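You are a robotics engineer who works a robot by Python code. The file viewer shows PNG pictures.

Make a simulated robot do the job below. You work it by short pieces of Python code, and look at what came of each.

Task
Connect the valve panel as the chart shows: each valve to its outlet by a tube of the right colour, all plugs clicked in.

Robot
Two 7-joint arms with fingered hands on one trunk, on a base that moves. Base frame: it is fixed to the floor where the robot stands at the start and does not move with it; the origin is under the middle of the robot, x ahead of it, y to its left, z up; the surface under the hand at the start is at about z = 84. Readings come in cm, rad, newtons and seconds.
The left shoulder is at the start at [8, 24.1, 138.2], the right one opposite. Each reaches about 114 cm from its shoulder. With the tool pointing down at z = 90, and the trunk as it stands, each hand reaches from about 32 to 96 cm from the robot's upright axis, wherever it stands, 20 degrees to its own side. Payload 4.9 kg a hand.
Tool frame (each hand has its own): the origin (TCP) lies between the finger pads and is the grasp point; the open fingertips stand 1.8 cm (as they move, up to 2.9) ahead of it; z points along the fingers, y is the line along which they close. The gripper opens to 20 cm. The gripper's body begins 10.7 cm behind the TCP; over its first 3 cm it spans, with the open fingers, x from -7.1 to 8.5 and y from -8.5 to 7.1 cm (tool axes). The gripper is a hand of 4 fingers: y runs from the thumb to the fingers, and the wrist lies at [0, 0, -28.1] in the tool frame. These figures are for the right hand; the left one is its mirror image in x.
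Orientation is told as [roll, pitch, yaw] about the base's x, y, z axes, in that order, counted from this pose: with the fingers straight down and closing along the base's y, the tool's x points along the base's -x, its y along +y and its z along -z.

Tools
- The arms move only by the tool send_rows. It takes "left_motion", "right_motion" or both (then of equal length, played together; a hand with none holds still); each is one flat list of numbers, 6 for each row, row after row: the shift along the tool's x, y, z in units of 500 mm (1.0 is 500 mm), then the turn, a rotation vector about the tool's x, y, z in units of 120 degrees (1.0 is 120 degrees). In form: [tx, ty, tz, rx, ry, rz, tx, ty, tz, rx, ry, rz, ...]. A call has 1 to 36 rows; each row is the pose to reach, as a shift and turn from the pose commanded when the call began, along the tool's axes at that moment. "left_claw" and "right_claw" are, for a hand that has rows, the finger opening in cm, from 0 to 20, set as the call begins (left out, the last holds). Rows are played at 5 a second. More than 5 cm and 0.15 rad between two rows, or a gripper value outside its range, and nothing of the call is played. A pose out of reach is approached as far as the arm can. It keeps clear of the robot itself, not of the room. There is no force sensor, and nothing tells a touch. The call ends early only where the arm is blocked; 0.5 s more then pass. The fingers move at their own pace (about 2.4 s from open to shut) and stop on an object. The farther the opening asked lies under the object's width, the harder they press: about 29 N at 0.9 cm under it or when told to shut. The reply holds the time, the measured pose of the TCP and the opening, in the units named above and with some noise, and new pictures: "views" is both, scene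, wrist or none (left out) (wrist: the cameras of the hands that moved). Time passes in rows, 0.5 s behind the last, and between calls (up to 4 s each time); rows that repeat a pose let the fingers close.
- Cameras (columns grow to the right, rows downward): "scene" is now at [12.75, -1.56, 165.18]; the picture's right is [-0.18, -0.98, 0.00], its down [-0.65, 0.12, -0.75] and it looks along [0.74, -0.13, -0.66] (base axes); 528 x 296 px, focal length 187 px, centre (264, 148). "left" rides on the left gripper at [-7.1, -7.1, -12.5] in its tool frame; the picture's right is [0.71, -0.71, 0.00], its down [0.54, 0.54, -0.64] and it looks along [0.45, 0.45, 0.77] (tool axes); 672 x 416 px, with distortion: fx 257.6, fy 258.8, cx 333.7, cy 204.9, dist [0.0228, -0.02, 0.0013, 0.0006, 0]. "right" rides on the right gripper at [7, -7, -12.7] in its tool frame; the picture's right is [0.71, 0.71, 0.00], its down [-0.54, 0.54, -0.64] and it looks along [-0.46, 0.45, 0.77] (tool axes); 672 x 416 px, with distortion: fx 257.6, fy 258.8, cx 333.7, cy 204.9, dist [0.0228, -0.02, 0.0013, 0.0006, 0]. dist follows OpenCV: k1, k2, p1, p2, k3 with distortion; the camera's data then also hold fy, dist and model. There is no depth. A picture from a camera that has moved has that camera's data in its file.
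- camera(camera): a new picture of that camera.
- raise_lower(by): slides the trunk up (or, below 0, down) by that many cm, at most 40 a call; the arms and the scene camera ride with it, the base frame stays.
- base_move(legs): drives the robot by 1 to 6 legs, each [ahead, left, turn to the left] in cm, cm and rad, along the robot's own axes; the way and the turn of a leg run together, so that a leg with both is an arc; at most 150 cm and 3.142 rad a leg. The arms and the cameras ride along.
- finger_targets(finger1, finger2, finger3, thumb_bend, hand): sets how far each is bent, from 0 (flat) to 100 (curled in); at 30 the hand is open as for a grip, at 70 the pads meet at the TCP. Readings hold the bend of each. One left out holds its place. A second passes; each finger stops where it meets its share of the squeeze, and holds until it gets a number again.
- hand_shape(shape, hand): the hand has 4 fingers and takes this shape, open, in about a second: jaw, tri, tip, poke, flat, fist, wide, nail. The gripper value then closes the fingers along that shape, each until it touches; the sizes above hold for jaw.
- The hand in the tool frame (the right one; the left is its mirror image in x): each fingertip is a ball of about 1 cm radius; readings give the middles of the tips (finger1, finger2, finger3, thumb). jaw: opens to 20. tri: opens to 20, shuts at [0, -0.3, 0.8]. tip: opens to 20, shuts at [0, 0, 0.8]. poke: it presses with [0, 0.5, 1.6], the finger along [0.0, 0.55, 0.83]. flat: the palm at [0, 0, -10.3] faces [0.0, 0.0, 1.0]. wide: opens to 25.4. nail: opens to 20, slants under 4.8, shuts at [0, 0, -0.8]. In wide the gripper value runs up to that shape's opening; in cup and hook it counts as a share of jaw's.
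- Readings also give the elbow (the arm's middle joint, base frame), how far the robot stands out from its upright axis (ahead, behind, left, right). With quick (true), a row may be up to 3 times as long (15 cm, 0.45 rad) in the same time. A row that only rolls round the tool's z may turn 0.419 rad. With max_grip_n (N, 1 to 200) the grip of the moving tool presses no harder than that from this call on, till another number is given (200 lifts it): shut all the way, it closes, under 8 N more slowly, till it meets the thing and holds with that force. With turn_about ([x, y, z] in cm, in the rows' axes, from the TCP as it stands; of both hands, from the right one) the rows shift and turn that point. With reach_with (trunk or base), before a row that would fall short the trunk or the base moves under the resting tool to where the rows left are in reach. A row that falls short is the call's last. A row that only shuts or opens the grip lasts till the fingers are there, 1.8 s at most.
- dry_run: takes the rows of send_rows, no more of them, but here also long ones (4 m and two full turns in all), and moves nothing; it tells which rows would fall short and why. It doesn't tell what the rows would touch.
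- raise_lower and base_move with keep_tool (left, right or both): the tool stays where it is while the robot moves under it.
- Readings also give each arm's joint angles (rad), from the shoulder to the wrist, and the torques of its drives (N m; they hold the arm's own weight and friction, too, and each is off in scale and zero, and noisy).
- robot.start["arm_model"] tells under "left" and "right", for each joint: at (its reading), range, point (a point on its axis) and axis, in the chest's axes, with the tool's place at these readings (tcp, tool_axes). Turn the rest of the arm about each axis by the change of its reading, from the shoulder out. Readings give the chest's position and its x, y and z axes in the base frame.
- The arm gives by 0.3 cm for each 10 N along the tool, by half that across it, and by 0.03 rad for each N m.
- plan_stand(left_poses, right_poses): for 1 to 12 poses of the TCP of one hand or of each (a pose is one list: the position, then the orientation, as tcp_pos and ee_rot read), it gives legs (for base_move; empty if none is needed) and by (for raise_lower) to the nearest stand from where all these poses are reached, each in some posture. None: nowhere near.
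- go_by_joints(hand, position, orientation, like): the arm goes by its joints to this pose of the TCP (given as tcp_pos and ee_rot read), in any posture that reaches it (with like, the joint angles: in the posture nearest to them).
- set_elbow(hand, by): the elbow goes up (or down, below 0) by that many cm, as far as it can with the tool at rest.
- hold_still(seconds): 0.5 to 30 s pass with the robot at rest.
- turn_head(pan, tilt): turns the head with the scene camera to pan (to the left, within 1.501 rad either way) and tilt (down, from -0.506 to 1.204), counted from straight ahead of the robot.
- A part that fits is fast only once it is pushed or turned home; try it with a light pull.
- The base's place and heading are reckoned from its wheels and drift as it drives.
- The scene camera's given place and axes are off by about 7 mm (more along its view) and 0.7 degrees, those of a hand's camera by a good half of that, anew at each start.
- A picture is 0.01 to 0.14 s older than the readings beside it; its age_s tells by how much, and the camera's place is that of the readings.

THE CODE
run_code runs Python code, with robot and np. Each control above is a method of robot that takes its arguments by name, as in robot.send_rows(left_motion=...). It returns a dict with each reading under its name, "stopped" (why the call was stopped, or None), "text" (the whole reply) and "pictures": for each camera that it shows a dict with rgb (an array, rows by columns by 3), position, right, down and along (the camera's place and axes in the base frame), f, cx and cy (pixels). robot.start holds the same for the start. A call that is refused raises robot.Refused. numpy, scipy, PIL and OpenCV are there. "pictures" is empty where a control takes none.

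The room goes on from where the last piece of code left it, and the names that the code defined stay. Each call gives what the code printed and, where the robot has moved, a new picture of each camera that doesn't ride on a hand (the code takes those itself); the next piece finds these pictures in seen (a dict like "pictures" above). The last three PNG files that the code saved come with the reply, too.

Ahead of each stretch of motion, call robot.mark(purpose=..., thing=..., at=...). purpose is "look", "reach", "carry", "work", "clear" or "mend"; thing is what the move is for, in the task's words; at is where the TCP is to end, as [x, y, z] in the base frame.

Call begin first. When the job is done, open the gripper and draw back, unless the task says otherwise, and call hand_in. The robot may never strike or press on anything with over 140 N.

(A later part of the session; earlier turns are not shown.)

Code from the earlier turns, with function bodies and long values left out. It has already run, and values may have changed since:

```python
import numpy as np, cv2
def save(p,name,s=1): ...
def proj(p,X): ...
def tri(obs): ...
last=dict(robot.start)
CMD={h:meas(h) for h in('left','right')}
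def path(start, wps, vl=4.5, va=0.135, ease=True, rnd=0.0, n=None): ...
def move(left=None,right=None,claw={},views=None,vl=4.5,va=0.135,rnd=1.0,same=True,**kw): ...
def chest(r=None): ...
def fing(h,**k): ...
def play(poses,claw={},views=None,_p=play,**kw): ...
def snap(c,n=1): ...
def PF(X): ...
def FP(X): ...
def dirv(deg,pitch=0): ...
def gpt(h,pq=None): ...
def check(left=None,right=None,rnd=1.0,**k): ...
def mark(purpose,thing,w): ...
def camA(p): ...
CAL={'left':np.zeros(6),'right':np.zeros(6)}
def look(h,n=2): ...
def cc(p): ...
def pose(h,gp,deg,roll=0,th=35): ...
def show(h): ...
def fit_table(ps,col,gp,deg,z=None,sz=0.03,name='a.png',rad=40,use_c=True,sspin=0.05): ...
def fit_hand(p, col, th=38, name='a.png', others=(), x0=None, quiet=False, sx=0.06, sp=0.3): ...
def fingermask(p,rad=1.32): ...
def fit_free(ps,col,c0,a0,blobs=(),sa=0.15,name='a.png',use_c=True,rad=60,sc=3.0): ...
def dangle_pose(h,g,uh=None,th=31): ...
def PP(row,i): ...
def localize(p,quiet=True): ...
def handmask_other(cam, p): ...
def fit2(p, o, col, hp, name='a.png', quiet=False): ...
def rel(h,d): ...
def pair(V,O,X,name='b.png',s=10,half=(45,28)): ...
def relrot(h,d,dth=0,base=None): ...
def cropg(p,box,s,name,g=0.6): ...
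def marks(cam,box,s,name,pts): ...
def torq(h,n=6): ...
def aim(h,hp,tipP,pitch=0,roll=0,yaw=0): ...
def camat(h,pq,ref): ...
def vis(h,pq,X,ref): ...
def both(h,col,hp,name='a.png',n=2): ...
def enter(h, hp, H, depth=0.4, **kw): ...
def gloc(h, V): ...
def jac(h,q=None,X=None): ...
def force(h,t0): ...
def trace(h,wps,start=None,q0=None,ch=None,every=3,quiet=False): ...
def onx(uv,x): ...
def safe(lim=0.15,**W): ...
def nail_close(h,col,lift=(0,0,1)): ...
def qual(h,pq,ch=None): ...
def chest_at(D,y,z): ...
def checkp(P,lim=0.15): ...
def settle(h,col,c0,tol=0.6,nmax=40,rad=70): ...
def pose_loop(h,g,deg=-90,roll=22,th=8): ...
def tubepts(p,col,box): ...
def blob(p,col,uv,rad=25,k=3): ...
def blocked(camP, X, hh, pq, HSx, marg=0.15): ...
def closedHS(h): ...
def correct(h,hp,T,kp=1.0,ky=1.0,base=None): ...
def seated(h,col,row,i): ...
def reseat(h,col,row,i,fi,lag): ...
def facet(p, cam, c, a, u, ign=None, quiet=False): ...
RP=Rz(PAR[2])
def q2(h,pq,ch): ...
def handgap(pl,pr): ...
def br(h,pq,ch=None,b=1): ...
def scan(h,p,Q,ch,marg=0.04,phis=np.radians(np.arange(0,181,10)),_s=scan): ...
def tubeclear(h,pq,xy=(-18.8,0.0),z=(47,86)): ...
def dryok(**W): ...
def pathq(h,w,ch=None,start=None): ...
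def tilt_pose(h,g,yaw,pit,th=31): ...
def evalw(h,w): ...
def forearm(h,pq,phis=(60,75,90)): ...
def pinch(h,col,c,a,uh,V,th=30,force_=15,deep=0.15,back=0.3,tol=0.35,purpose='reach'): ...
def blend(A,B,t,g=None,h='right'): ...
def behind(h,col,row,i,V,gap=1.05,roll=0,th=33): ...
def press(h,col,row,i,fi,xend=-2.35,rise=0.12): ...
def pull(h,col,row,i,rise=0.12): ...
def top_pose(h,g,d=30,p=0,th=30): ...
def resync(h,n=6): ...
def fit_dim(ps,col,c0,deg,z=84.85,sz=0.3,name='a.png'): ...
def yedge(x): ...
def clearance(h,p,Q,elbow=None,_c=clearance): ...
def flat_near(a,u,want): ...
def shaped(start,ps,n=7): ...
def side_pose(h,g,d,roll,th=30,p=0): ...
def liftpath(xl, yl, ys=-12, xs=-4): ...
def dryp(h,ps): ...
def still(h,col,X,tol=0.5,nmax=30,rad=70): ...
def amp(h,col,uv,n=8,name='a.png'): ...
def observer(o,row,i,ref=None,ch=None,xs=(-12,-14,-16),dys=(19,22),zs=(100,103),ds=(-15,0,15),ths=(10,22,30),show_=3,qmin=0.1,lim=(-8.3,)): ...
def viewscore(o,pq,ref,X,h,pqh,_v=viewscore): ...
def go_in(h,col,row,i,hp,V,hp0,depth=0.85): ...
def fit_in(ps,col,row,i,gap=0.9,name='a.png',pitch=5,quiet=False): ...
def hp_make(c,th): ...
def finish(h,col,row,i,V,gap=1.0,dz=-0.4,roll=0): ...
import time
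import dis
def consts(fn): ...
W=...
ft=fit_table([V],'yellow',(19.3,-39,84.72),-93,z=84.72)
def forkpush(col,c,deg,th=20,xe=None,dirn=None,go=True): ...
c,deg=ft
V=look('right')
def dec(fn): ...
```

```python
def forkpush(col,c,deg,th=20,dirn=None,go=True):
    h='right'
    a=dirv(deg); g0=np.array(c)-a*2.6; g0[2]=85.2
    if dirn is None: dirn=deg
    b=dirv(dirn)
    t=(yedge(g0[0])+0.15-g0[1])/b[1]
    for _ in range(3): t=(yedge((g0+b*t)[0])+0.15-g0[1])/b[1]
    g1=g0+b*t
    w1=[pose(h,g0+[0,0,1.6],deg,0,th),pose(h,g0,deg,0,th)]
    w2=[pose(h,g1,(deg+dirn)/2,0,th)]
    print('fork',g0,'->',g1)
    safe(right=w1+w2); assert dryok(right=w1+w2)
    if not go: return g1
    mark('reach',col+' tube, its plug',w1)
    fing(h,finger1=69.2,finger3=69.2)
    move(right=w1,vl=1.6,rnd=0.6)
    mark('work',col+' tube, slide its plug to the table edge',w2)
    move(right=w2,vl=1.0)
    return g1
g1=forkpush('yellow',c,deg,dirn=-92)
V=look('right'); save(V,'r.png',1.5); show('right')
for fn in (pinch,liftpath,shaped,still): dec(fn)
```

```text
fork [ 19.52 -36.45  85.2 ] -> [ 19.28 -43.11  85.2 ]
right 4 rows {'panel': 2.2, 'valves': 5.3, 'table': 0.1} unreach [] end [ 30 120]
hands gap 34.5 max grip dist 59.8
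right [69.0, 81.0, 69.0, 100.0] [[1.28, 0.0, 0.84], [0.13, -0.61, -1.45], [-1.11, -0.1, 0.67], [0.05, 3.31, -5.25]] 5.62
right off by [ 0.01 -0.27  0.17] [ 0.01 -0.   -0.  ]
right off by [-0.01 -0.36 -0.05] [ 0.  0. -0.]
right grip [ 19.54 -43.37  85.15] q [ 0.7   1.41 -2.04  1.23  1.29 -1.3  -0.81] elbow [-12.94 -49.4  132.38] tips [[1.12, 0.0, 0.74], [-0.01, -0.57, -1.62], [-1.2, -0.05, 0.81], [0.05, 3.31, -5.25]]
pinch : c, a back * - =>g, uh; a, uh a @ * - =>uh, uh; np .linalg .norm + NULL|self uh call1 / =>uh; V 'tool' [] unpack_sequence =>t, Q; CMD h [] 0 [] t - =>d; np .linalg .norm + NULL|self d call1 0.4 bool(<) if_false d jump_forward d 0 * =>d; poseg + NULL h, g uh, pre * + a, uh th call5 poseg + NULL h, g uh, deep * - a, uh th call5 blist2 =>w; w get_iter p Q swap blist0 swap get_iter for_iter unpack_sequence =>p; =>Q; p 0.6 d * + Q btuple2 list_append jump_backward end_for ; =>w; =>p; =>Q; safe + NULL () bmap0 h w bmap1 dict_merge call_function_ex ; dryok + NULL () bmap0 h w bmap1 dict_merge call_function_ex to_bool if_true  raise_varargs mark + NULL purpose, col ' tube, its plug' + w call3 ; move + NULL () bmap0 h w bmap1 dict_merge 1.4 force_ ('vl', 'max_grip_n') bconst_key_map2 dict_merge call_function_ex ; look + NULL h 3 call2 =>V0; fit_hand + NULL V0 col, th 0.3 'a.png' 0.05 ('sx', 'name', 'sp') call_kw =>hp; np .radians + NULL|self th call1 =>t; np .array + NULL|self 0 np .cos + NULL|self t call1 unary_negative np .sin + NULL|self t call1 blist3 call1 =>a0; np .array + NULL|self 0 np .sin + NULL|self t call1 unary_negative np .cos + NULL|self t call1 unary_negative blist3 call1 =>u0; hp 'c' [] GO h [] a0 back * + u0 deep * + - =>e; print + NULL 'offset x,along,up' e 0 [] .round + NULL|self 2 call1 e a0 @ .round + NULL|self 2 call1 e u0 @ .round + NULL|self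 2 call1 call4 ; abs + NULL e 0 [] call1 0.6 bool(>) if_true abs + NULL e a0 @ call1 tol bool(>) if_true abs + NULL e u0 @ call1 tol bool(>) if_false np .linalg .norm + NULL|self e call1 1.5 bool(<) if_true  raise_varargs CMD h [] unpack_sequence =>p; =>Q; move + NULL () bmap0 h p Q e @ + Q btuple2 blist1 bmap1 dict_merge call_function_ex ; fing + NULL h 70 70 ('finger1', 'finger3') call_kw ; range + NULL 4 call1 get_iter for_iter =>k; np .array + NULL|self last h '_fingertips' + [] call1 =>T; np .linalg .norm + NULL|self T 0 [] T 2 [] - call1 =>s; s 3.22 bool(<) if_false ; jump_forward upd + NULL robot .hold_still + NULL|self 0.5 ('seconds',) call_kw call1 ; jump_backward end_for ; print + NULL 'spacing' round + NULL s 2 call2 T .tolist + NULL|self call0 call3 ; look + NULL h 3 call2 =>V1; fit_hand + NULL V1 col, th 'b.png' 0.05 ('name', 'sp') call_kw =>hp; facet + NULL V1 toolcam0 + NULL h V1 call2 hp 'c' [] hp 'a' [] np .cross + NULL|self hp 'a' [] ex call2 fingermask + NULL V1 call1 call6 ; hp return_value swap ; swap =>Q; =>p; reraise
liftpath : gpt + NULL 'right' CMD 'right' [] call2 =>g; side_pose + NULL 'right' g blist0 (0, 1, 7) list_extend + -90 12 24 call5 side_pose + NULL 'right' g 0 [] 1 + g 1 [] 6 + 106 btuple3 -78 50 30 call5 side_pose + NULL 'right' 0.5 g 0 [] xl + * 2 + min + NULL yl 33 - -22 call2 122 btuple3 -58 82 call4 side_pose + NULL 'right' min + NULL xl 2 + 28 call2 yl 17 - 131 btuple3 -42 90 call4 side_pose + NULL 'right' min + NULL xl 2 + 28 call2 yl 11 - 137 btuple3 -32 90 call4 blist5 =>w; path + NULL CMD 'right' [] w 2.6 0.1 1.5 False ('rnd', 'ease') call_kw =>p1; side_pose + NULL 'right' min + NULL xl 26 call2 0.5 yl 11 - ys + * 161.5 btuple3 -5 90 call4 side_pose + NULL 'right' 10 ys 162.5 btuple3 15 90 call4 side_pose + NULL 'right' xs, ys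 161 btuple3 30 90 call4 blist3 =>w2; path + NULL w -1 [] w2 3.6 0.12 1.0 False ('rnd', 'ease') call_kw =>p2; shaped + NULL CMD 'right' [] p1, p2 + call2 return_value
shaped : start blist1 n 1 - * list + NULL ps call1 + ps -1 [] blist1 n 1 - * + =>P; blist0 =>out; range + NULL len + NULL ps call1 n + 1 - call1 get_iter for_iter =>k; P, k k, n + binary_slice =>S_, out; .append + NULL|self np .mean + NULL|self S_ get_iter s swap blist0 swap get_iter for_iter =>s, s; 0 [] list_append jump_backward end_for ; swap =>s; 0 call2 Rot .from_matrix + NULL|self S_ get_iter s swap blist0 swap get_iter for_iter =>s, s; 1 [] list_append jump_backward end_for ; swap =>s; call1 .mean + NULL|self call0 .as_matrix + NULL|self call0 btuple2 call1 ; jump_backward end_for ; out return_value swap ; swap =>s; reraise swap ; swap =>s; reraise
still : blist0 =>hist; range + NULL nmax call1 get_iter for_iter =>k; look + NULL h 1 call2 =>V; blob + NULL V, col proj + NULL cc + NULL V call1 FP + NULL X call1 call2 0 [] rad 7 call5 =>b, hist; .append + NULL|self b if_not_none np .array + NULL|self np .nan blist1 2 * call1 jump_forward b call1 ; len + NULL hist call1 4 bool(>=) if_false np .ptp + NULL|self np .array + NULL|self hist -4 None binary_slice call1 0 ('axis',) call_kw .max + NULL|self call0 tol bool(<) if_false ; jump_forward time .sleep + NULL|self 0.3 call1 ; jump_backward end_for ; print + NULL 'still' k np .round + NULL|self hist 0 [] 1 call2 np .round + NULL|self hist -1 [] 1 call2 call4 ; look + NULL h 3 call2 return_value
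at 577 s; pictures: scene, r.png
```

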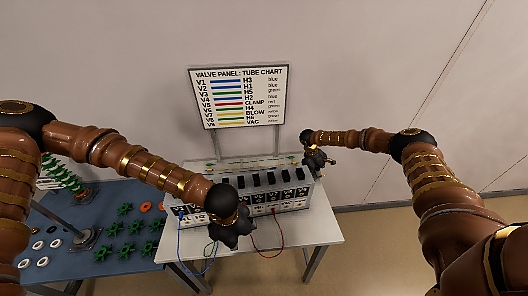

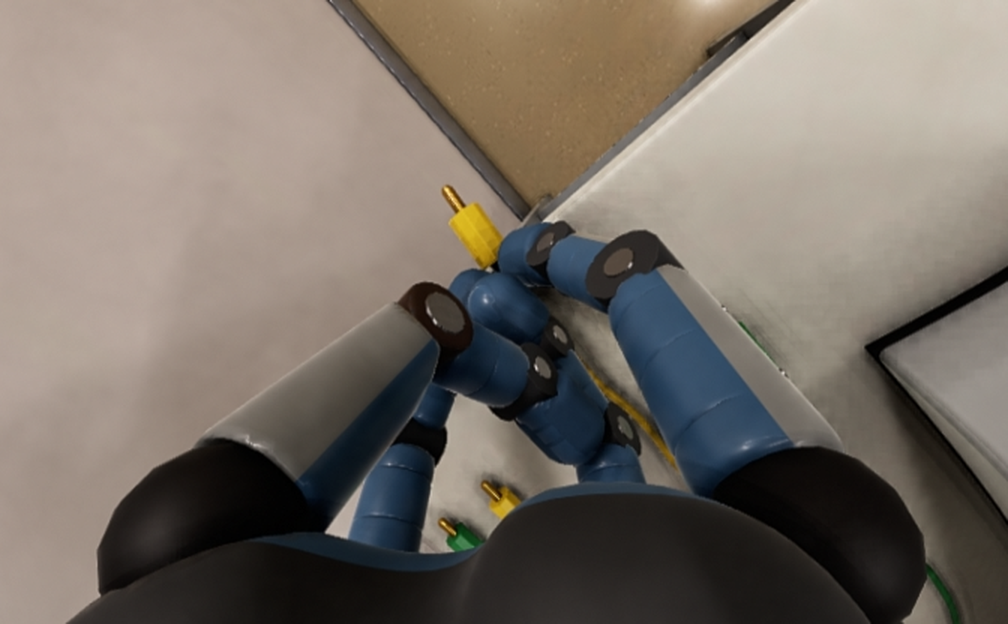

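```python
def edgefit(col,deg):
    h='right'
    g=gpt(h); a=dirv(deg)
    V=look(h,3)
    r=fit_free([V],col,g+a*2.1+np.array([0,0,-0.9]),dirv(deg,-15),sa=0.3,sc=0.6)
    return V,r
mark('reach','yellow tube, its plug',[CMD['right']])
fing('right',finger1=63,finger3=63)
V,r=edgefit('yellow',-94); save(V,'r.png',1.5)
print(r)
```

```text
right [63.0, 81.0, 62.0, 100.0] [[2.72, -0.02, 0.8], [0.05, -0.49, -1.48], [-2.84, -0.1, 0.86], [0.05, 3.31, -5.25]] 5.95
yellow [ 19.15 -45.12  84.25] a [-0.1  -0.98 -0.18] u [-0.62 -0.08  0.78] rms 0.1 n 147 sd [0.02 0.04 0.1 ] [0.2 1.4 3.6]
(array([ 19.15, -45.12,  84.25]), array([-0.1 , -0.98, -0.18]), array([-0.62, -0.08,  0.78]))
at 578 s; pictures: scene, a.png, r.png
```

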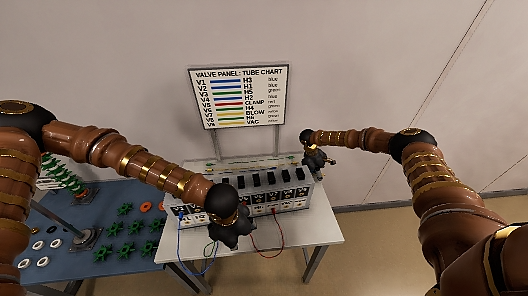

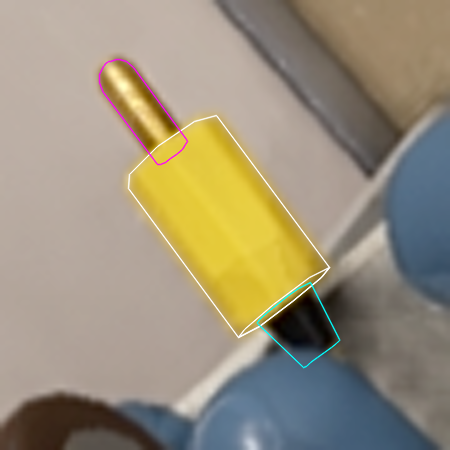

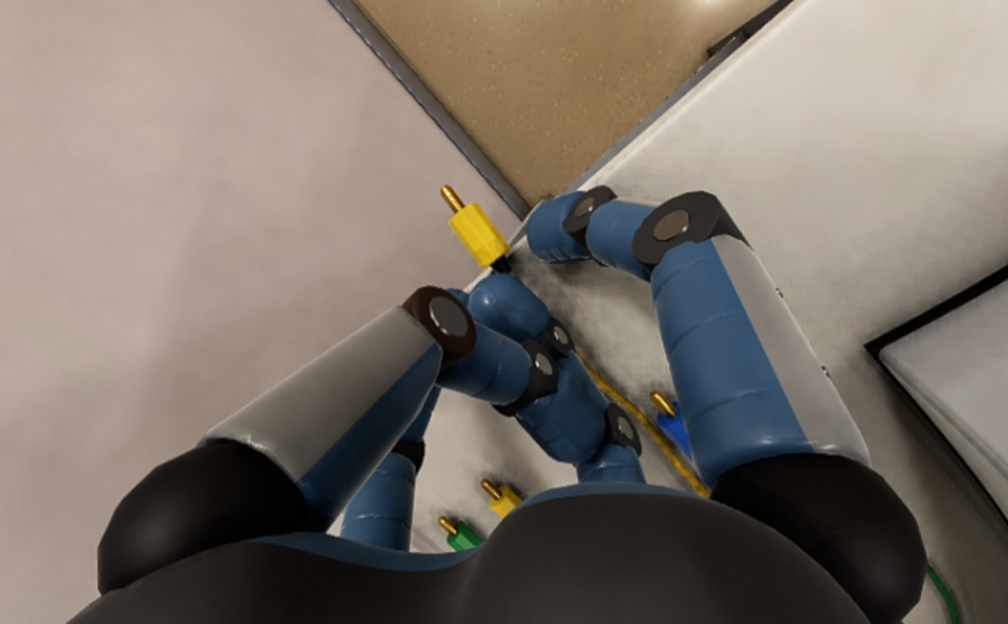

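```python
def pinch_at(h,col,V,r,th,want,**kw):
    c,a,u=r
    u2=facet(V,cc(V),FP(c),RP@a,RP@u,fingermask(V))
    if isinstance(u2,tuple): u2=u2[0]
    uh=flat_near(a,u2@RP,np.array(want,float))
    print('uh',uh)
    return pinch(h,col,c,a,uh,V,th=th,**kw)
S=snap('scene',3)
uv=proj(S,FP((24,-5,84.5)))[0]
cropg(S,(int(uv[0])-60,int(uv[1])-25,int(uv[0])+60,int(uv[1])+25),9,'c.png',1.0)
print(uv,[proj(S,FP(x))[0] for x in((24.9,10.7,84.7),(24,4.6,84.7),(22.3,17.8,84.7))])
c,a,u=r
print(facet(V,cc(V),FP(c),RP@a,RP@u,fingermask(V)))
```

```text
[248.88 179.15] [array([220.83, 181.43]), array([231.85, 181.22]), array([207.63, 186.93])]
facet: turn 5.2 contrast 6.8 rows 15
(array([-0.51,  0.46,  0.73]), np.float64(6.842805170474998))
at 578 s; pictures: c.png
```

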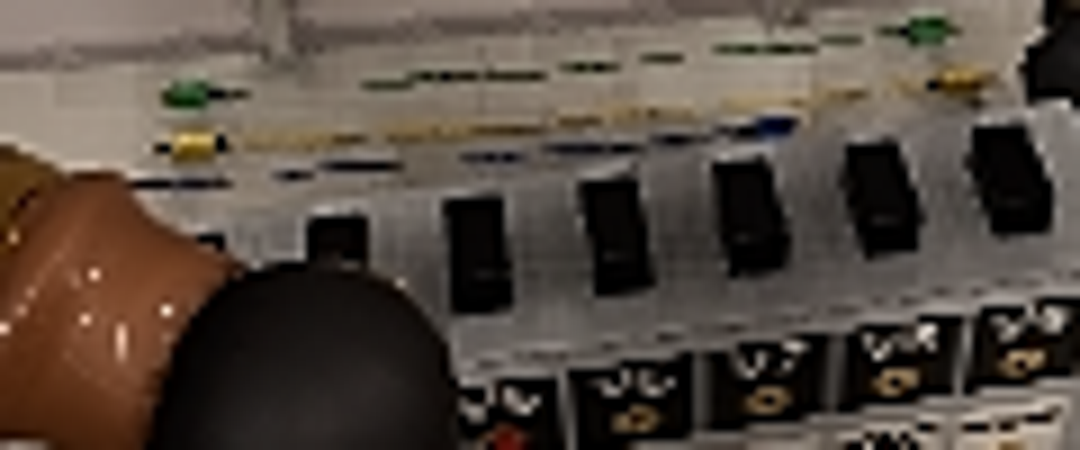

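```python
hpR=pinch_at('right','yellow',V,r,27,[0,0,1],deep=0.3,pre=1.2)
print(hpR)
ps=liftpath(24.2,4.8,ys=-12,xs=-4)
print(len(ps))
for k,pq in enumerate(ps):
    if k%3==0:
        g=gpt('right',pq); print(k,g.round(1),round(np.linalg.norm(g-np.array([24.2,4.8,84.7])),1),end=' | ')
```

```text
facet: turn 5.2 contrast 6.8 rows 15
uh [ 0.03 -0.18  0.98]
right 1 rows {'table': 0.4} unreach [] end [ 30 120]
hands gap 42.8 max grip dist 61.4
right c [-0.11 -0.31  0.69] tip [-0.12 -2.73  1.9 ] theta 26.6 yaw 0.2 spin 1 pinch behind/above 0.27 -0.25 rms 0.25 n 129 sd [0.07 0.06 0.16] [0.6 1.5]
offset x,along,up -0.11 -0.07 -0.06
right [67.0, 80.0, 67.0, 100.0] [[1.68, -0.04, 0.87], [0.07, -0.42, -1.49], [-1.61, -0.05, 0.98], [0.0, 3.26, -5.23]] 5.73
spacing 3.2 [[1.6, 0.0, 1.0], [0.07, -0.57, -1.59], [-1.6, -0.03, 1.14], [-0.04, 3.38, -5.41]]
right c [-0.02 -0.29  1.1 ] tip [ 0.06 -2.5   2.65] theta 35.0 yaw -1.8 spin -1 pinch behind/above 0.25 -0.14 rms 0.26 n 97 sd [0.06 0.04 0.12] [0.8 1.3]
facet: turn 2.0 contrast 10.3 rows 4
{'c': array([-0.02, -0.29,  1.1 ]), 'a': array([ 0.03, -0.82,  0.57]), 'u': array([-0.01, -0.57, -0.82]), 'tip': array([ 0.06, -2.5 ,  2.65]), 'x': array([-0.02, -0.29,  1.1 , -0.03, -0.14, -0.01])}
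49
0 [ 19.1 -44.7  84.3] 49.8 | 3 [ 19.2 -44.2  87.2] 49.3 | 6 [ 19.4 -42.9  92.9] 48.6 | 9 [ 19.7 -40.9  99.5] 48.2 | 12 [ 20.5 -38.1 105.9] 48.0 | 15 [ 21.6 -34.5 112.3] 48.1 | 18 [ 22.9 -30.  118.5] 48.5 | 21 [ 24.2 -24.6 123.6] 48.7 | 24 [ 25.2 -18.2 127.7] 48.8 | 27 [ 25.9 -12.  132. ] 50.2 | 30 [ 26.   -8.1 138.5] 55.3 | 33 [ 25.4  -7.4 147.5] 64.0 | 36 [ 23.   -8.8 156.4] 73.0 | 39 [ 16.6 -10.4 161.3] 78.4 | 42 [  6.7 -11.6 161.8] 80.8 | 45 [ -0.9 -12.  161.3] 82.4 | 48 [ -4. -12. 161.] 83.1 |
at 581 s; pictures: scene, a.png, b.png
```

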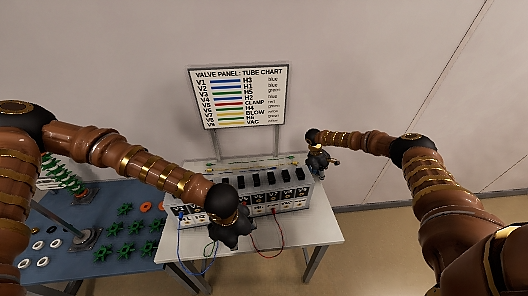

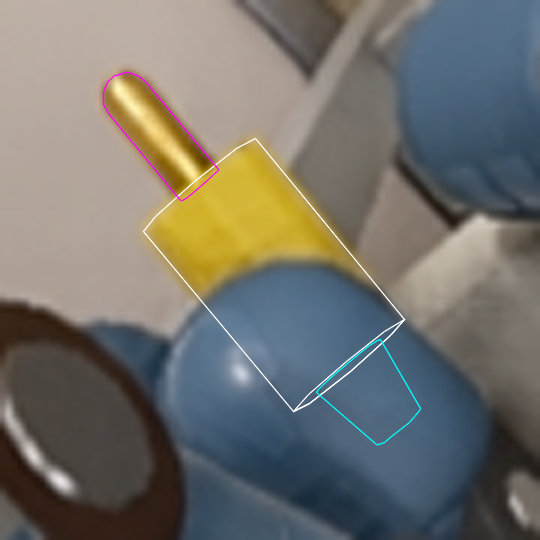

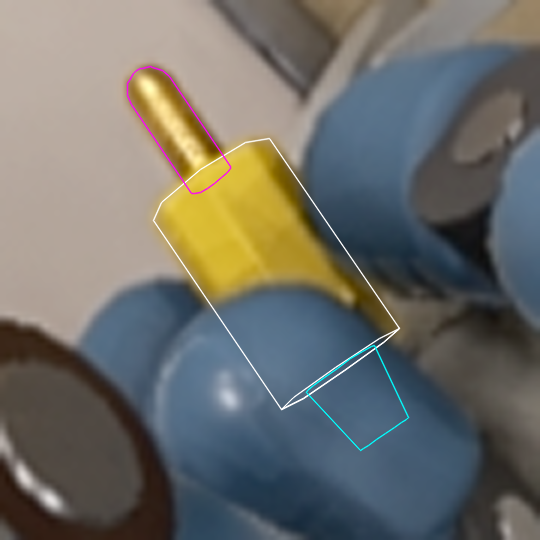

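```python
def plan_lift(xl,yl,ys=-12,xs=-4,wl=(),k=22):
    ps=liftpath(xl,yl,ys=ys,xs=xs)
    gL=(xs-5.4,ys+2.7,113.5)
    pl=path(CMD['left'],list(wl)+[dangle_pose('left',gL)],rnd=2.0,n=len(ps))
    ok=checkp({'left':pl,'right':ps})
    print(ok,dryp('right',ps),dryp('left',pl))
    return ps,pl,ok
ps,pl,ok=plan_lift(24.2,4.8)
dec(checkp); dec(play)
```

```text
left 49 rows {} unreach []
right 49 rows {'panel': 0.4, 'valves': 2.1, 'table': 0.4} unreach []
hands gap 16.8 max grip dist 61.3
True True True
checkp : max + NULL <code object <genexpr> at 0x7f make_function P .values + NULL|self call0 get_iter call0 call1 =>N; CMD get_iter h swap bmap0 swap get_iter for_iter =>h, h; h, P contains_op if_false list + NULL P, h [] call1 P, h [] -1 [] blist1 N len + NULL P, h [] call1 - * + jump_forward CMD h [] blist1 N * map_add jump_backward end_for ; =>ps; =>h; True =>ok; P get_iter for_iter =>h; ps, h [] get_iter x swap blist0 swap get_iter for_iter =>x; clearance + NULL h blist1 x list_extend call_intrinsic_1 call_function_ex list_append jump_backward end_for ; =>cl; =>x; cl 0 [] get_iter k swap bmap0 swap get_iter for_iter =>k; k round + NULL float + NULL min + NULL k btuple1 <code object <genexpr> at 0x7f make_function set_function_attribute cl get_iter call0 call1 call1 1 call2 map_add jump_backward end_for ; =>mn; =>k; enumerate + NULL ps, h [] call1 get_iter i x swap blist0 swap get_iter for_iter unpack_sequence =>i, x; i 2 % 0 bool(==) if_true jump_backward scan + NULL h blist1 x list_extend chest + NULL call0 list_append call_intrinsic_1 0.03 np .radians + NULL|self blist0 (30, 50, 70, 90, 100, 110, 120 list_extend call1 ('marg', 'phis') bconst_key_map2 call_function_ex to_bool if_false jump_backward i list_append jump_backward end_for ; =>bad; =>i; =>x; ok, bad to_bool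 unary_not copy to_bool if_false ; min + NULL <code object <genexpr> at 0x7f make_function mn .items + NULL|self call0 get_iter call0 call1 lim > copy to_bool if_false ; mn 'table' [] -0.3 > &= =>ok; print + NULL h, N 'rows' mn .items + NULL|self call0 get_iter k v swap bmap0 swap get_iter for_iter unpack_sequence =>k, v; v 6 bool(<) if_true jump_backward k, v map_add jump_backward end_for ; swap =>v; =>k; 'unreach' bad call6 ; jump_backward end_for ; blist0 =>dd; zip + NULL ps 'left' [] ps 'right' [] call2 get_iter for_iter unpack_sequence =>a, b; a 0 [] HS 'left' [] None None bslice2 None 3 bslice2 btuple2 [] a 1 [] .T @ + =>A; b 0 [] HS 'right' [] None None bslice2 None 3 bslice2 btuple2 [] b 1 [] .T @ + =>B; dd .append + NULL|self np .linalg .norm + NULL|self A None None bslice2 None btuple2 [] B None [] - 2 ('axis',) call_kw HS 'left' [] None None bslice2 3 btuple2 [] None None bslice2 None btuple2 [] - HS 'right' [] None None bslice2 3 btuple2 [] None [] - .min + NULL|self call0 call1 ; jump_backward end_for ; print + NULL 'hands gap' round + NULL min + NULL dd call1 1 call2 'max grip dist' round + NULL max + NULL <code object <genexpr> at 0x7f make_function zip + NULL ps 'left' [] ps 'right' [] call2 get_iter call0 call1 1 call2 call4 ; ok copy to_bool if_false ; min + NULL dd call1 2 > return_value swap ; swap =>h; reraise swap ; swap =>x; reraise swap ; swap =>k; reraise swap ; swap =>x; =>i; reraise swap ; swap =>v; =>k; reraise
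play : poses get_iter for_iter =>h; meas + NULL h call1 unpack_sequence =>p, Q; np .linalg .norm + NULL|self p CMD h [] 0 [] - call1 2.0 bool(<) if_false np .linalg .norm + NULL|self Rot .from_matrix + NULL|self Q CMD h [] 1 [] .T @ call1 .as_rotvec + NULL|self call0 call1 0.12 bool(<) if_false jump_backward  'stale CMD ' h + call0 raise_varargs end_for ; _p poses, claw views btuple3 bmap0 kw dict_merge call_function_ex return_value
at 581 s; pictures: scene
```

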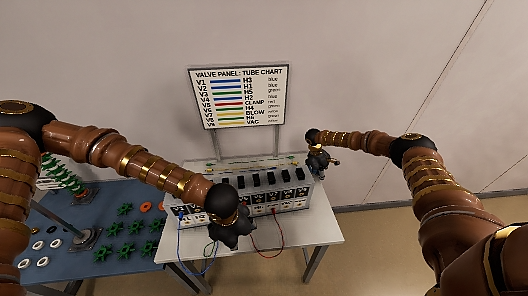

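```python
def liftpath(xl,yl,ys=-12,xs=-4,xm=24):
    g=gpt('right',CMD['right'])
    x1=max(g[0]+1,xm)
    w=[side_pose('right',g+np.array([0.4*(x1-g[0]),0.5,7]),-90,10,24),
       side_pose('right',(x1,g[1]+6,106),-78,50,30),
       side_pose('right',(max(0.5*(g[0]+xl)+2,xm),min(yl-33,-22),122),-58,82),
       side_pose('right',(min(xl+2,28),yl-17,131),-42,90),
       side_pose('right',(min(xl+2,28),yl-11,137),-32,90)]
    p1=path(CMD['right'],w,2.6,0.1,rnd=1.5,ease=False)
    w2=[side_pose('right',(min(xl,26),0.5*(yl-11+ys),161.5),-5,90),side_pose('right',(10,ys,162.5),15,90),side_pose('right',(xs,ys,161),30,90)]
    p2=path(w[-1],w2,3.6,0.12,rnd=1.0,ease=False)
    return shaped(CMD['right'],p1+p2)
ps,pl,ok=plan_lift(24.2,4.8)
print([round(float(min(clearance('right',*pq)['panel'],clearance('right',*pq)['valves'])),1) for pq in ps[:20]])
print([round(np.linalg.norm(gpt('right',pq)-np.array([24.2,4.8,84.7])),1).item() for pq in ps[:32]])
```

```text
left 49 rows {} unreach []
right 49 rows {'panel': 1.9, 'valves': 3.2, 'table': 0.4} unreach []
hands gap 16.8 max grip dist 61.3
True True True
[6.6, 6.3, 6.0, 5.4, 4.8, 4.0, 3.1, 2.3, 1.9, 1.9, 2.3, 3.1, 3.2, 3.2, 3.6, 4.3, 5.3, 6.3, 7.0, 7.9]
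[49.8, 49.7, 49.6, 49.4, 49.2, 49.0, 48.8, 48.6, 48.4, 48.2, 48.1, 48.0, 48.0, 47.9, 48.0, 48.0, 48.2, 48.3, 48.5, 48.6, 48.7, 48.7, 48.7, 48.7, 48.8, 49.0, 49.5, 50.2, 51.4, 53.2, 55.3, 57.9]
at 581 s; pictures: scene
```

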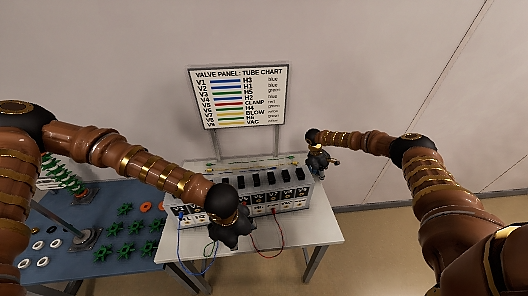

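```python
def do_lift(col,ps,pl,k=20):
    assert len(ps)-k<=36 and k<=36
    mark('carry',col+' tube',ps)
    play({'left':pl[:k],'right':ps[:k]})
    play({'left':pl[k:],'right':ps[k:]})
do_lift('yellow',ps,pl)
Va=look('left',1); save(Va,'l.png',1.5)
VR=look('right',2); hpR=fit_hand(VR,'yellow',35,name='b.png',sp=0.05)
show('left');show('right')
```

```text
right off by [-0.11 -0.33  0.12] [ 0.01 -0.   -0.  ]
right c [ 0.04 -0.22  1.07] tip [-0.43 -2.74  1.93] theta 18.6 yaw 10.3 spin 0 pinch behind/above 0.3 -0.1 rms 0.44 n 106 sd [0.08 0.05 0.15] [0.9 1.8]
left grip [ -9.51  -9.14 113.66] q [ 0.93  1.26 -1.76  2.31  1.47 -0.64 -0.29] elbow [-20.99  55.58 127.23] tips [[-3.05, -0.05, 0.86], [-0.01, -0.58, -1.65], [3.03, -0.06, 0.8], [0.04, 3.31, -5.34]]
right grip [ -3.83 -12.3  161.12] q [ 1.35  1.73 -1.2   2.05  0.09  0.82  0.34] elbow [-35.4  -66.14 149.68] tips [[1.58, -0.09, 1.09], [-0.01, -0.49, -1.51], [-1.51, 0.28, 1.04], [-0.13, 3.33, -5.28]]
at 595 s; pictures: scene, l.png, b.png
```

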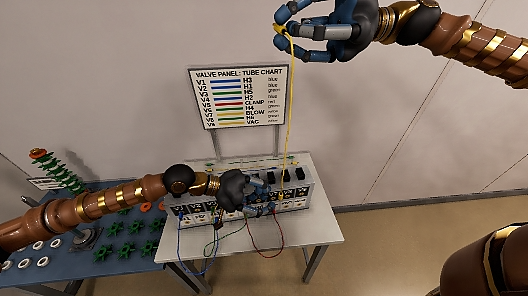

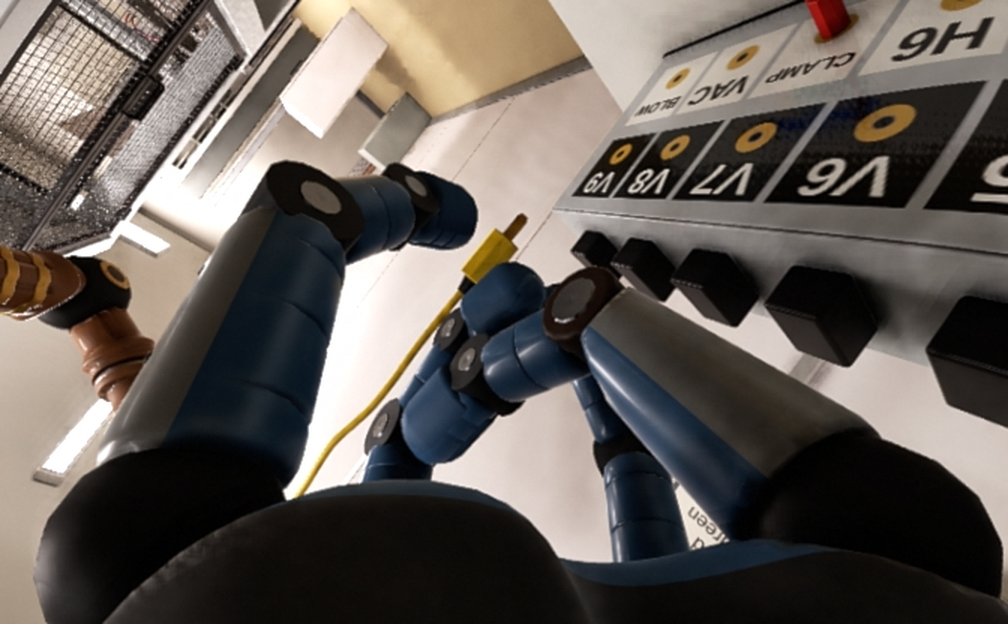

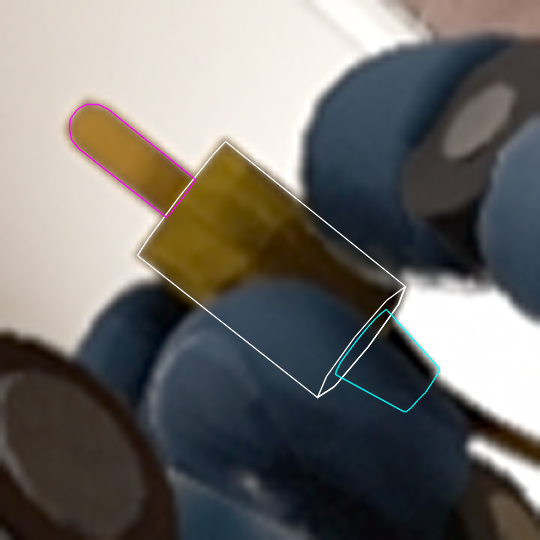

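```python
X=np.array([-9.3,-14.6,113.3])
t0=last['time_s']
hist=[]
for k in range(6):
    Vk=look('left',1); b=blob(Vk,'yellow',(326,170),40,5); hist.append(b); 
print(np.round(hist,1)); print(last['time_s'])
S=snap('scene',1); uv=proj(S,FP(X))[0]; print(uv)
cropg(S,(int(uv[0])-40,int(uv[1])-30,int(uv[0])+40,int(uv[1])+30),10,'c.png',1.0)
save(Vk,'l.png',1.5)
```

```text
[[316.7 161.9]
 [316.6 162. ]
 [316.6 161.9]
 [316.6 162. ]
 [316.6 162. ]
 [316.6 162. ]]
592.9
[283.03 196.56]
at 600 s; pictures: c.png, l.png
```

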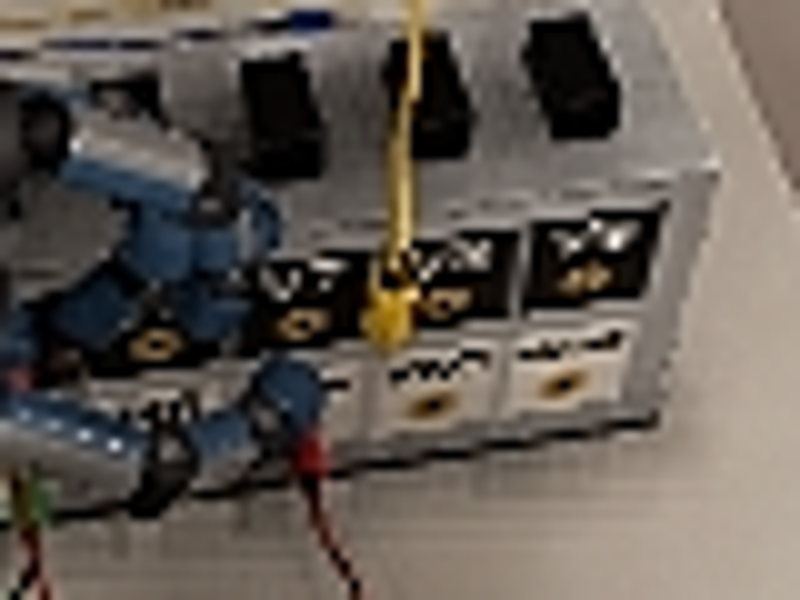

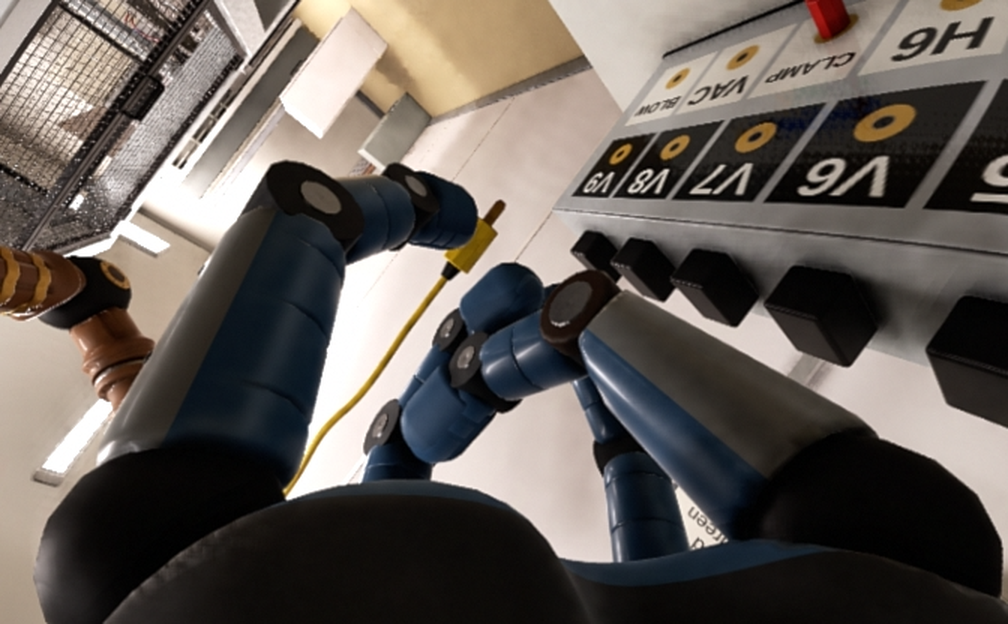

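```python
Va=look('left',3)
S=snap('scene',3)
r=fit_free([Va],'yellow',(-9.6,-14.4,113.0),(0,0,-1),blobs=[(S,(281.8,197.6))],sa=0.2)
print(r)
dec(fit_free)
```

```text
Traceback (most recent call last):
  File "code71", line 13, in fit_free
    x=least_squares(lambda x:np.concatenate([plugres(cam,x[:3],*frame(x,Q0),d,col) for cam,d in zip(cams,dats)]+[pr(x)]),x,x_scale=xs,max_nfev=15).x
      ~~~~~~~~~~~~~^^^^^^^^^^^^^^^^^^^^^^^^^^^^^^^^^^^^^^^^^^^^^^^^^^^^^^^^^^^^^^^^^^^^^^^^^^^^^^^^^^^^^^^^^^^^^^^^^^^^^^^^^^^^^^^^^^^^^^^^^^^^^^^
  File "code71", line 13, in <lambda>
    x=least_squares(lambda x:np.concatenate([plugres(cam,x[:3],*frame(x,Q0),d,col) for cam,d in zip(cams,dats)]+[pr(x)]),x,x_scale=xs,max_nfev=15).x
                                                                                                                 ~~^^^
  File "code71", line 7, in <lambda>
    pr=lambda x:np.concatenate([(x[:3]-cp)/sc,[x[3]/sa,x[4]/sa,(x[5]-sp0)/0.5]]+[(proj(cc(p),x[:3])[0]-uv)/0.8 for p,uv in blobs])
                                                                                       ~~^^^
  File "code31", line 13, in cc
    def cc(p): return adj(p,CAL[p['h']])
                                ~^^^^^
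KeyError: 'h'
at 600 s; pictures: none, as the robot has not moved
```

```python
print(CAL.keys()); dec(camA); dec(tri)
b=blob(Va,'yellow',(318,163),25,5); print(b)
Xt=tri([(cc(Va),b[0],b[1]),(S,281.8,197.6)]); print(Xt)
```

```text
dict_keys(['left', 'right'])
camA : np .stack + NULL|self p 'right' [] p 'down' [] p 'along' [] blist3 1 call2 =>A; Rot .from_matrix + NULL|self A call1 .as_matrix + NULL|self call0 return_value
tri : np .zeros + NULL|self (3, 3) call1 =>A; np .zeros + NULL|self 3 call1 =>b; obs get_iter for_iter unpack_sequence =>p, u; =>v; ray + NULL p, u v call3 unpack_sequence =>o, d; np .eye + NULL|self 3 call1 np .outer + NULL|self d, d call2 - =>M, A; M += =>A, b; M, o @ += =>b; jump_backward end_for ; np .linalg .solve + NULL|self A, b call2 =>X; X, obs get_iter p u v swap blist0 swap get_iter for_iter unpack_sequence =>p, u; =>v; np .round + NULL|self proj + NULL p, X call2 0 [] u, v blist2 - 1 call2 list_append jump_backward end_for ; swap =>v; =>u; =>p; btuple2 return_value swap ; swap =>v; =>u; =>p; reraise
[316.56 162.01]
(array([ 61.96,  18.04, 113.14]), [array([ 0., -0.]), array([ 0., -0.])])
at 600 s; pictures: none, as the robot has not moved
```

```python
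Xp=PF(Xt[0]); print(Xp)
r=fit_free([Va],'yellow',Xp,(0,0,-1),sa=0.2,sc=0.3,use_c=False)
c,a,u=r
print(facet(Va,cc(Va),FP(c),RP@a,RP@u,fingermask(Va)))
```

```text
[ -9.53 -14.12 113.14]
yellow [ -9.82 -13.61 113.39] a [-0.02  0.04 -1.  ] u [-0.46  0.89  0.05] rms 0.18 n 100 sd [0.1  0.19 0.03] [0.6 2.7 6.2]
facet: turn 8.2 contrast 2.9 rows 4
(array([0.47, 0.88, 0.05]), np.float64(2.932381094435574))
at 600 s; pictures: a.png
```

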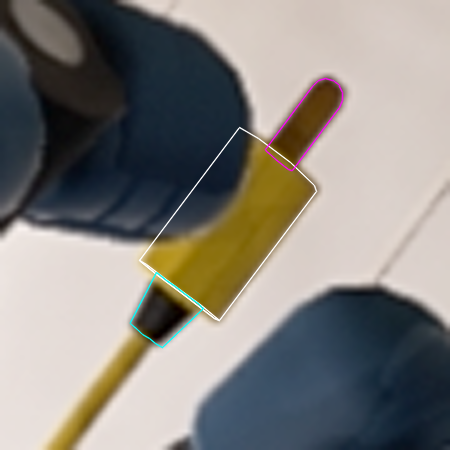

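```python
c0=(c+Xp)/2
w=[dangle_pose('left',c0+np.array([0,2.6,0.3]),th=28)]
safe(left=w)
mark('reach','yellow tube, its plug',w)
move(left=w,vl=1.4)
V=look('left',3); save(V,'l.png',1.5)
r=fit_free([V,Va],'yellow',c0,(0,0,-1),sa=0.2,sc=0.5,use_c=False)
c,a,u=r
print(facet(V,cc(V),FP(c),RP@a,RP@u,fingermask(V)))
```

```text
left 1 rows {} unreach [] end [ 30 110]
hands gap 30.8 max grip dist 47.4
yellow [ -9.33 -15.29 113.11] a [-0.05  0.1  -0.99] u [-0.66  0.74  0.1 ] rms 0.82 n 201 sd [0.12 0.23 0.05] [ 0.5  2.8 21.7]
facet: turn -22.5 contrast 1.3 rows 13
(array([-0.29,  0.95,  0.08]), np.float64(1.2881964256602794))
at 602 s; pictures: scene, l.png, a.png
```

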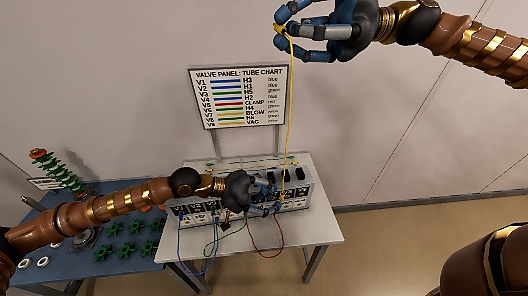

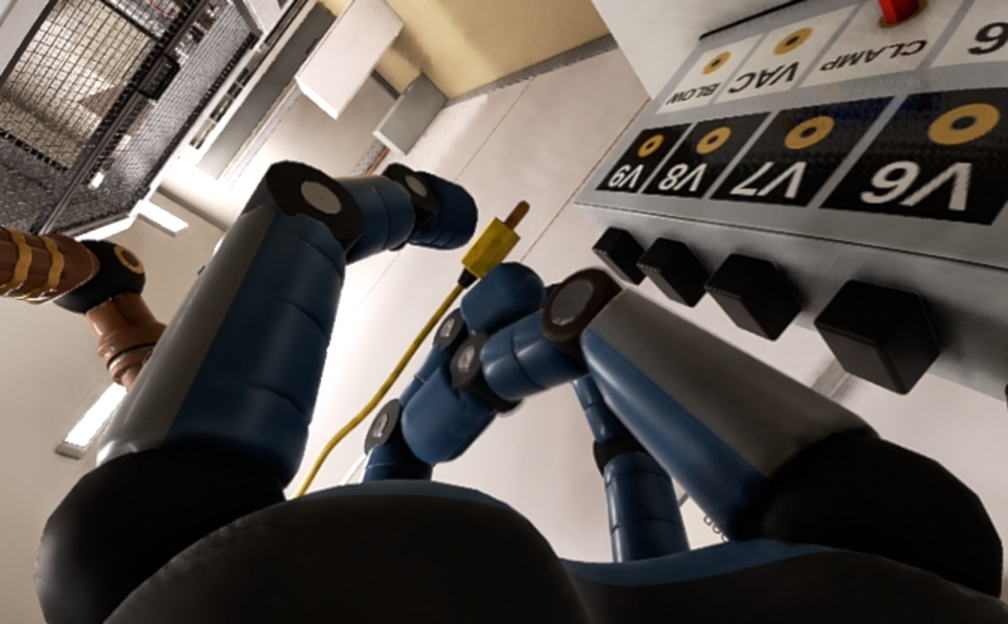

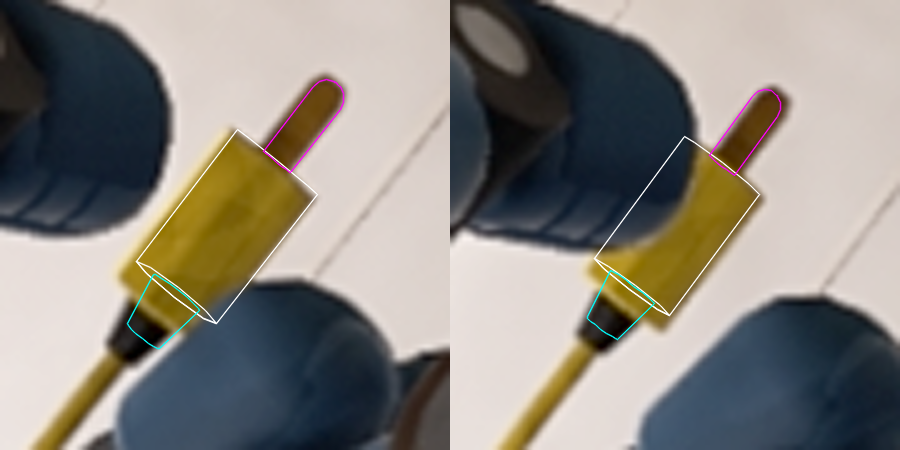

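```python
hist=[]
for k in range(5):
    Vk=look('left',1); hist.append(np.r_[blob(Vk,'yellow',(326,165),40,5),Vk.get('age_s',0)]); time.sleep(0.4)
print(np.round(hist,2))
V=look('left',3)
r=fit_free([V],'yellow',c0,(0,0,-1),sa=0.2,sc=0.8,use_c=True)
c,a,u=r
print(facet(V,cc(V),FP(c),RP@a,RP@u,fingermask(V)))
```

```text
[[329.15 163.22   0.03]
 [329.26 163.15   0.04]
 [329.35 163.15   0.04]
 [329.43 163.22   0.02]
 [329.46 163.3    0.02]]
yellow [-10.06 -13.32 113.44] a [-0. -0. -1.] u [-0.26  0.96 -0.  ] rms 0.12 n 126 sd [0.09 0.19 0.03] [0.3 2.  2.9]
facet: turn 8.2 contrast 1.1 rows 10
(array([ 0.64,  0.76, -0.  ]), np.float64(1.0966471088209866))
at 610 s; pictures: a.png
```

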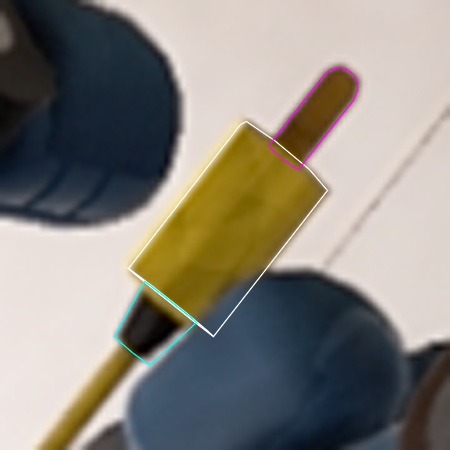

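```python
c=np.array([-10.0,-13.45,113.42]); a=np.array([0,0,-1.]); uh=np.array([-0.24,0.97,0])
hpL=pinch('left','yellow',c,a,uh,V,th=28,deep=0.3,tol=0.28,pre=1.2)
VR=look('right',2); hpR=fit_hand(VR,'yellow',20,name='c.png',sp=0.05)
```

```text
left 4 rows {} unreach [] end [ 30 120]
hands gap 30.1 max grip dist 47.4
left c [ 0.03 -0.45  0.76] tip [ 0.05 -2.85  2.  ] theta 27.5 yaw -0.5 spin -1 pinch behind/above 0.32 -0.25 rms 0.14 n 137 sd [0.05 0.03 0.1 ] [0.5 1.2]
offset x,along,up 0.03 0.08 -0.05
left [67.0, 80.0, 67.0, 100.0] [[-1.71, 0.0, 0.75], [0.04, -0.51, -1.48], [1.63, -0.06, 0.95], [0.04, 3.31, -5.34]] 5.66
spacing 3.21 [[-1.59, 0.03, 1.11], [0.02, -0.48, -1.6], [1.62, -0.01, 1.14], [0.04, 3.31, -5.34]]
left c [-0.   -0.46  1.02] tip [ 0.19 -2.86  2.25] theta 27.1 yaw -4.2 spin -2 pinch behind/above 0.37 -0.31 rms 0.24 n 114 sd [0.07 0.04 0.14] [0.8 1.2]
facet: turn -5.5 contrast 2.2 rows 4
right c [ 0.04 -0.25  1.04] tip [-0.42 -2.84  1.65] theta 13.1 yaw 9.9 spin 46 pinch behind/above 0.32 -0.12 rms 0.31 n 107 sd [0.07 0.04 0.14] [1.6 2.8]
at 623 s; pictures: scene, a.png, b.png, c.png
```

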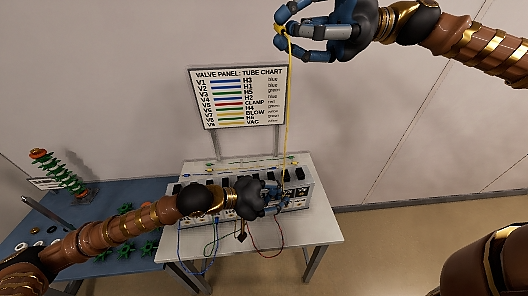

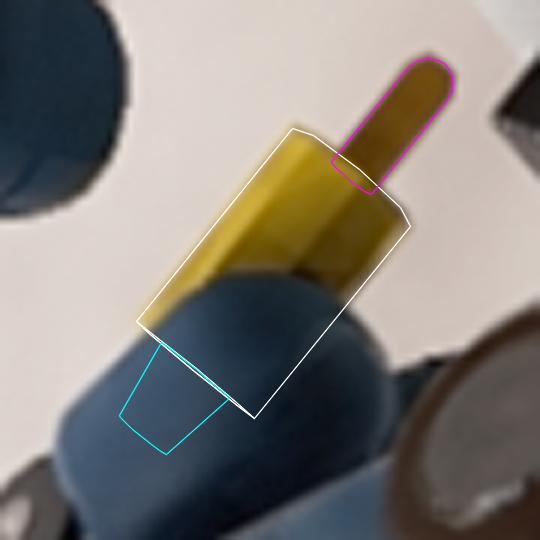

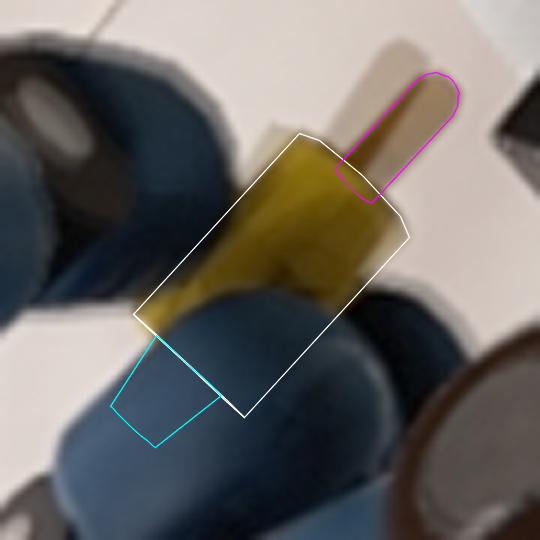

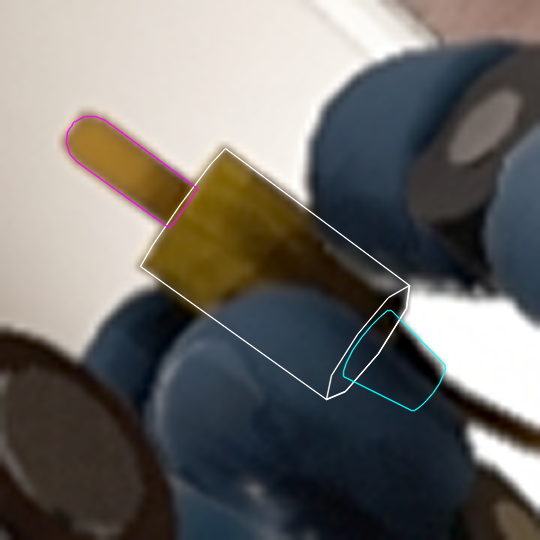

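```python
VL=look('left',2); hpL=fit_hand(VL,'yellow',27,name='b.png',sp=0.05)
H=PP(0,8)
for pit in (0,6,12):
    T=aim('right',hpR,H+np.array([-1.5,0,0]),pitch=pit); T2=aim('right',hpR,H+np.array([0.4,0,0]),pitch=pit)
    print(pit,np.degrees(np.arccos(-T[1][2,2])).round(1),{k:round(float(v),1) for k,v in clearance('right',*T2).items() if v<6},q2('right',T,chest()))
H=PP(1,6)
for pit in (0,):
    T=aim('left',hpL,H+np.array([-1.5,0,0]),pitch=pit); T2=aim('left',hpL,H+np.array([0.4,0,0]),pitch=pit)
    print(pit,np.degrees(np.arccos(-T[1][2,2])).round(1),{k:round(float(v),1) for k,v in clearance('left',*T2).items() if v<6},q2('left',T,chest()))
ob=observer('left',0,8,xs=(-12,-14),dys=(17,19),zs=(99,101.5),ds=(-15,0),ths=(10,22))
print()
ob2=observer('right',1,6,xs=(-9,-11,-13),dys=(15,17,19),zs=(99,101,104),ds=(0,15,30),ths=(10,22,30),rolls=(0,30,60))
dec(q2)
```

```text
left c [-0.04 -0.43  1.04] tip [-0.31 -2.81  2.3 ] theta 27.8 yaw 5.6 spin -3 pinch behind/above 0.35 -0.29 rms 0.23 n 117 sd [0.05 0.03 0.11] [0.7 1.2]
0 13.3 {'panel': -1.4, 'valves': 0.7, 'table': 4.1} 0.32952795208296193
6 19.2 {'panel': -0.1, 'valves': 2.1, 'table': 3.7} 0.2812060597197621
12 25.2 {'panel': 0.8, 'valves': 3.3, 'table': 3.3} 0.2454411584496472
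0 28.0 {'panel': 1.3, 'valves': 3.5} 0.4854919534789697
((-14, -8.5, 99), 0, (0, 22), 1.01, 36, 64, 3.7, -13.1, [485.0, 158.0]) 0.29
((-12, -6.5, 99), 0, (0, 22), 1.06, 37, 67, 4.5, -11.1, [480.0, 181.0]) 0.28
((-12, -8.5, 99), 15, (0, 22), 1.15, 35, 64, 4.1, -9.5, [485.0, 125.0]) 0.27

((-9, -27.8, 99), 0, (30, 30), 0.81, 32, 86, 3.5, -9.7, [247.0, 179.0]) 0.11
((-11, -27.8, 99), 0, (30, 22), 0.82, 32, 86, 4.0, -9.5, [222.0, 159.0]) 0.13
((-9, -29.8, 99), 0, (30, 30), 0.82, 34, 88, 5.4, -9.7, [245.0, 185.0]) 0.13
q2 : scan + NULL h blist1 pq list_extend ch list_append call_intrinsic_1 0.02 np .radians + NULL|self blist0 (40, 60, 80, 100, 120) list_extend call1 ('marg', 'phis') bconst_key_map2 call_function_ex =>s; AMn h [] =>m; max + NULL s get_iter o swap blist0 swap get_iter for_iter =>o; np .minimum + NULL|self o 1 [] m 'lo' [] - m 'hi' [] o 1 [] - call2 .min + NULL|self call0 list_append jump_backward end_for ; swap =>o; 0 ('default',) call_kw return_value swap ; swap =>o; reraise
at 623 s; pictures: b.png
```

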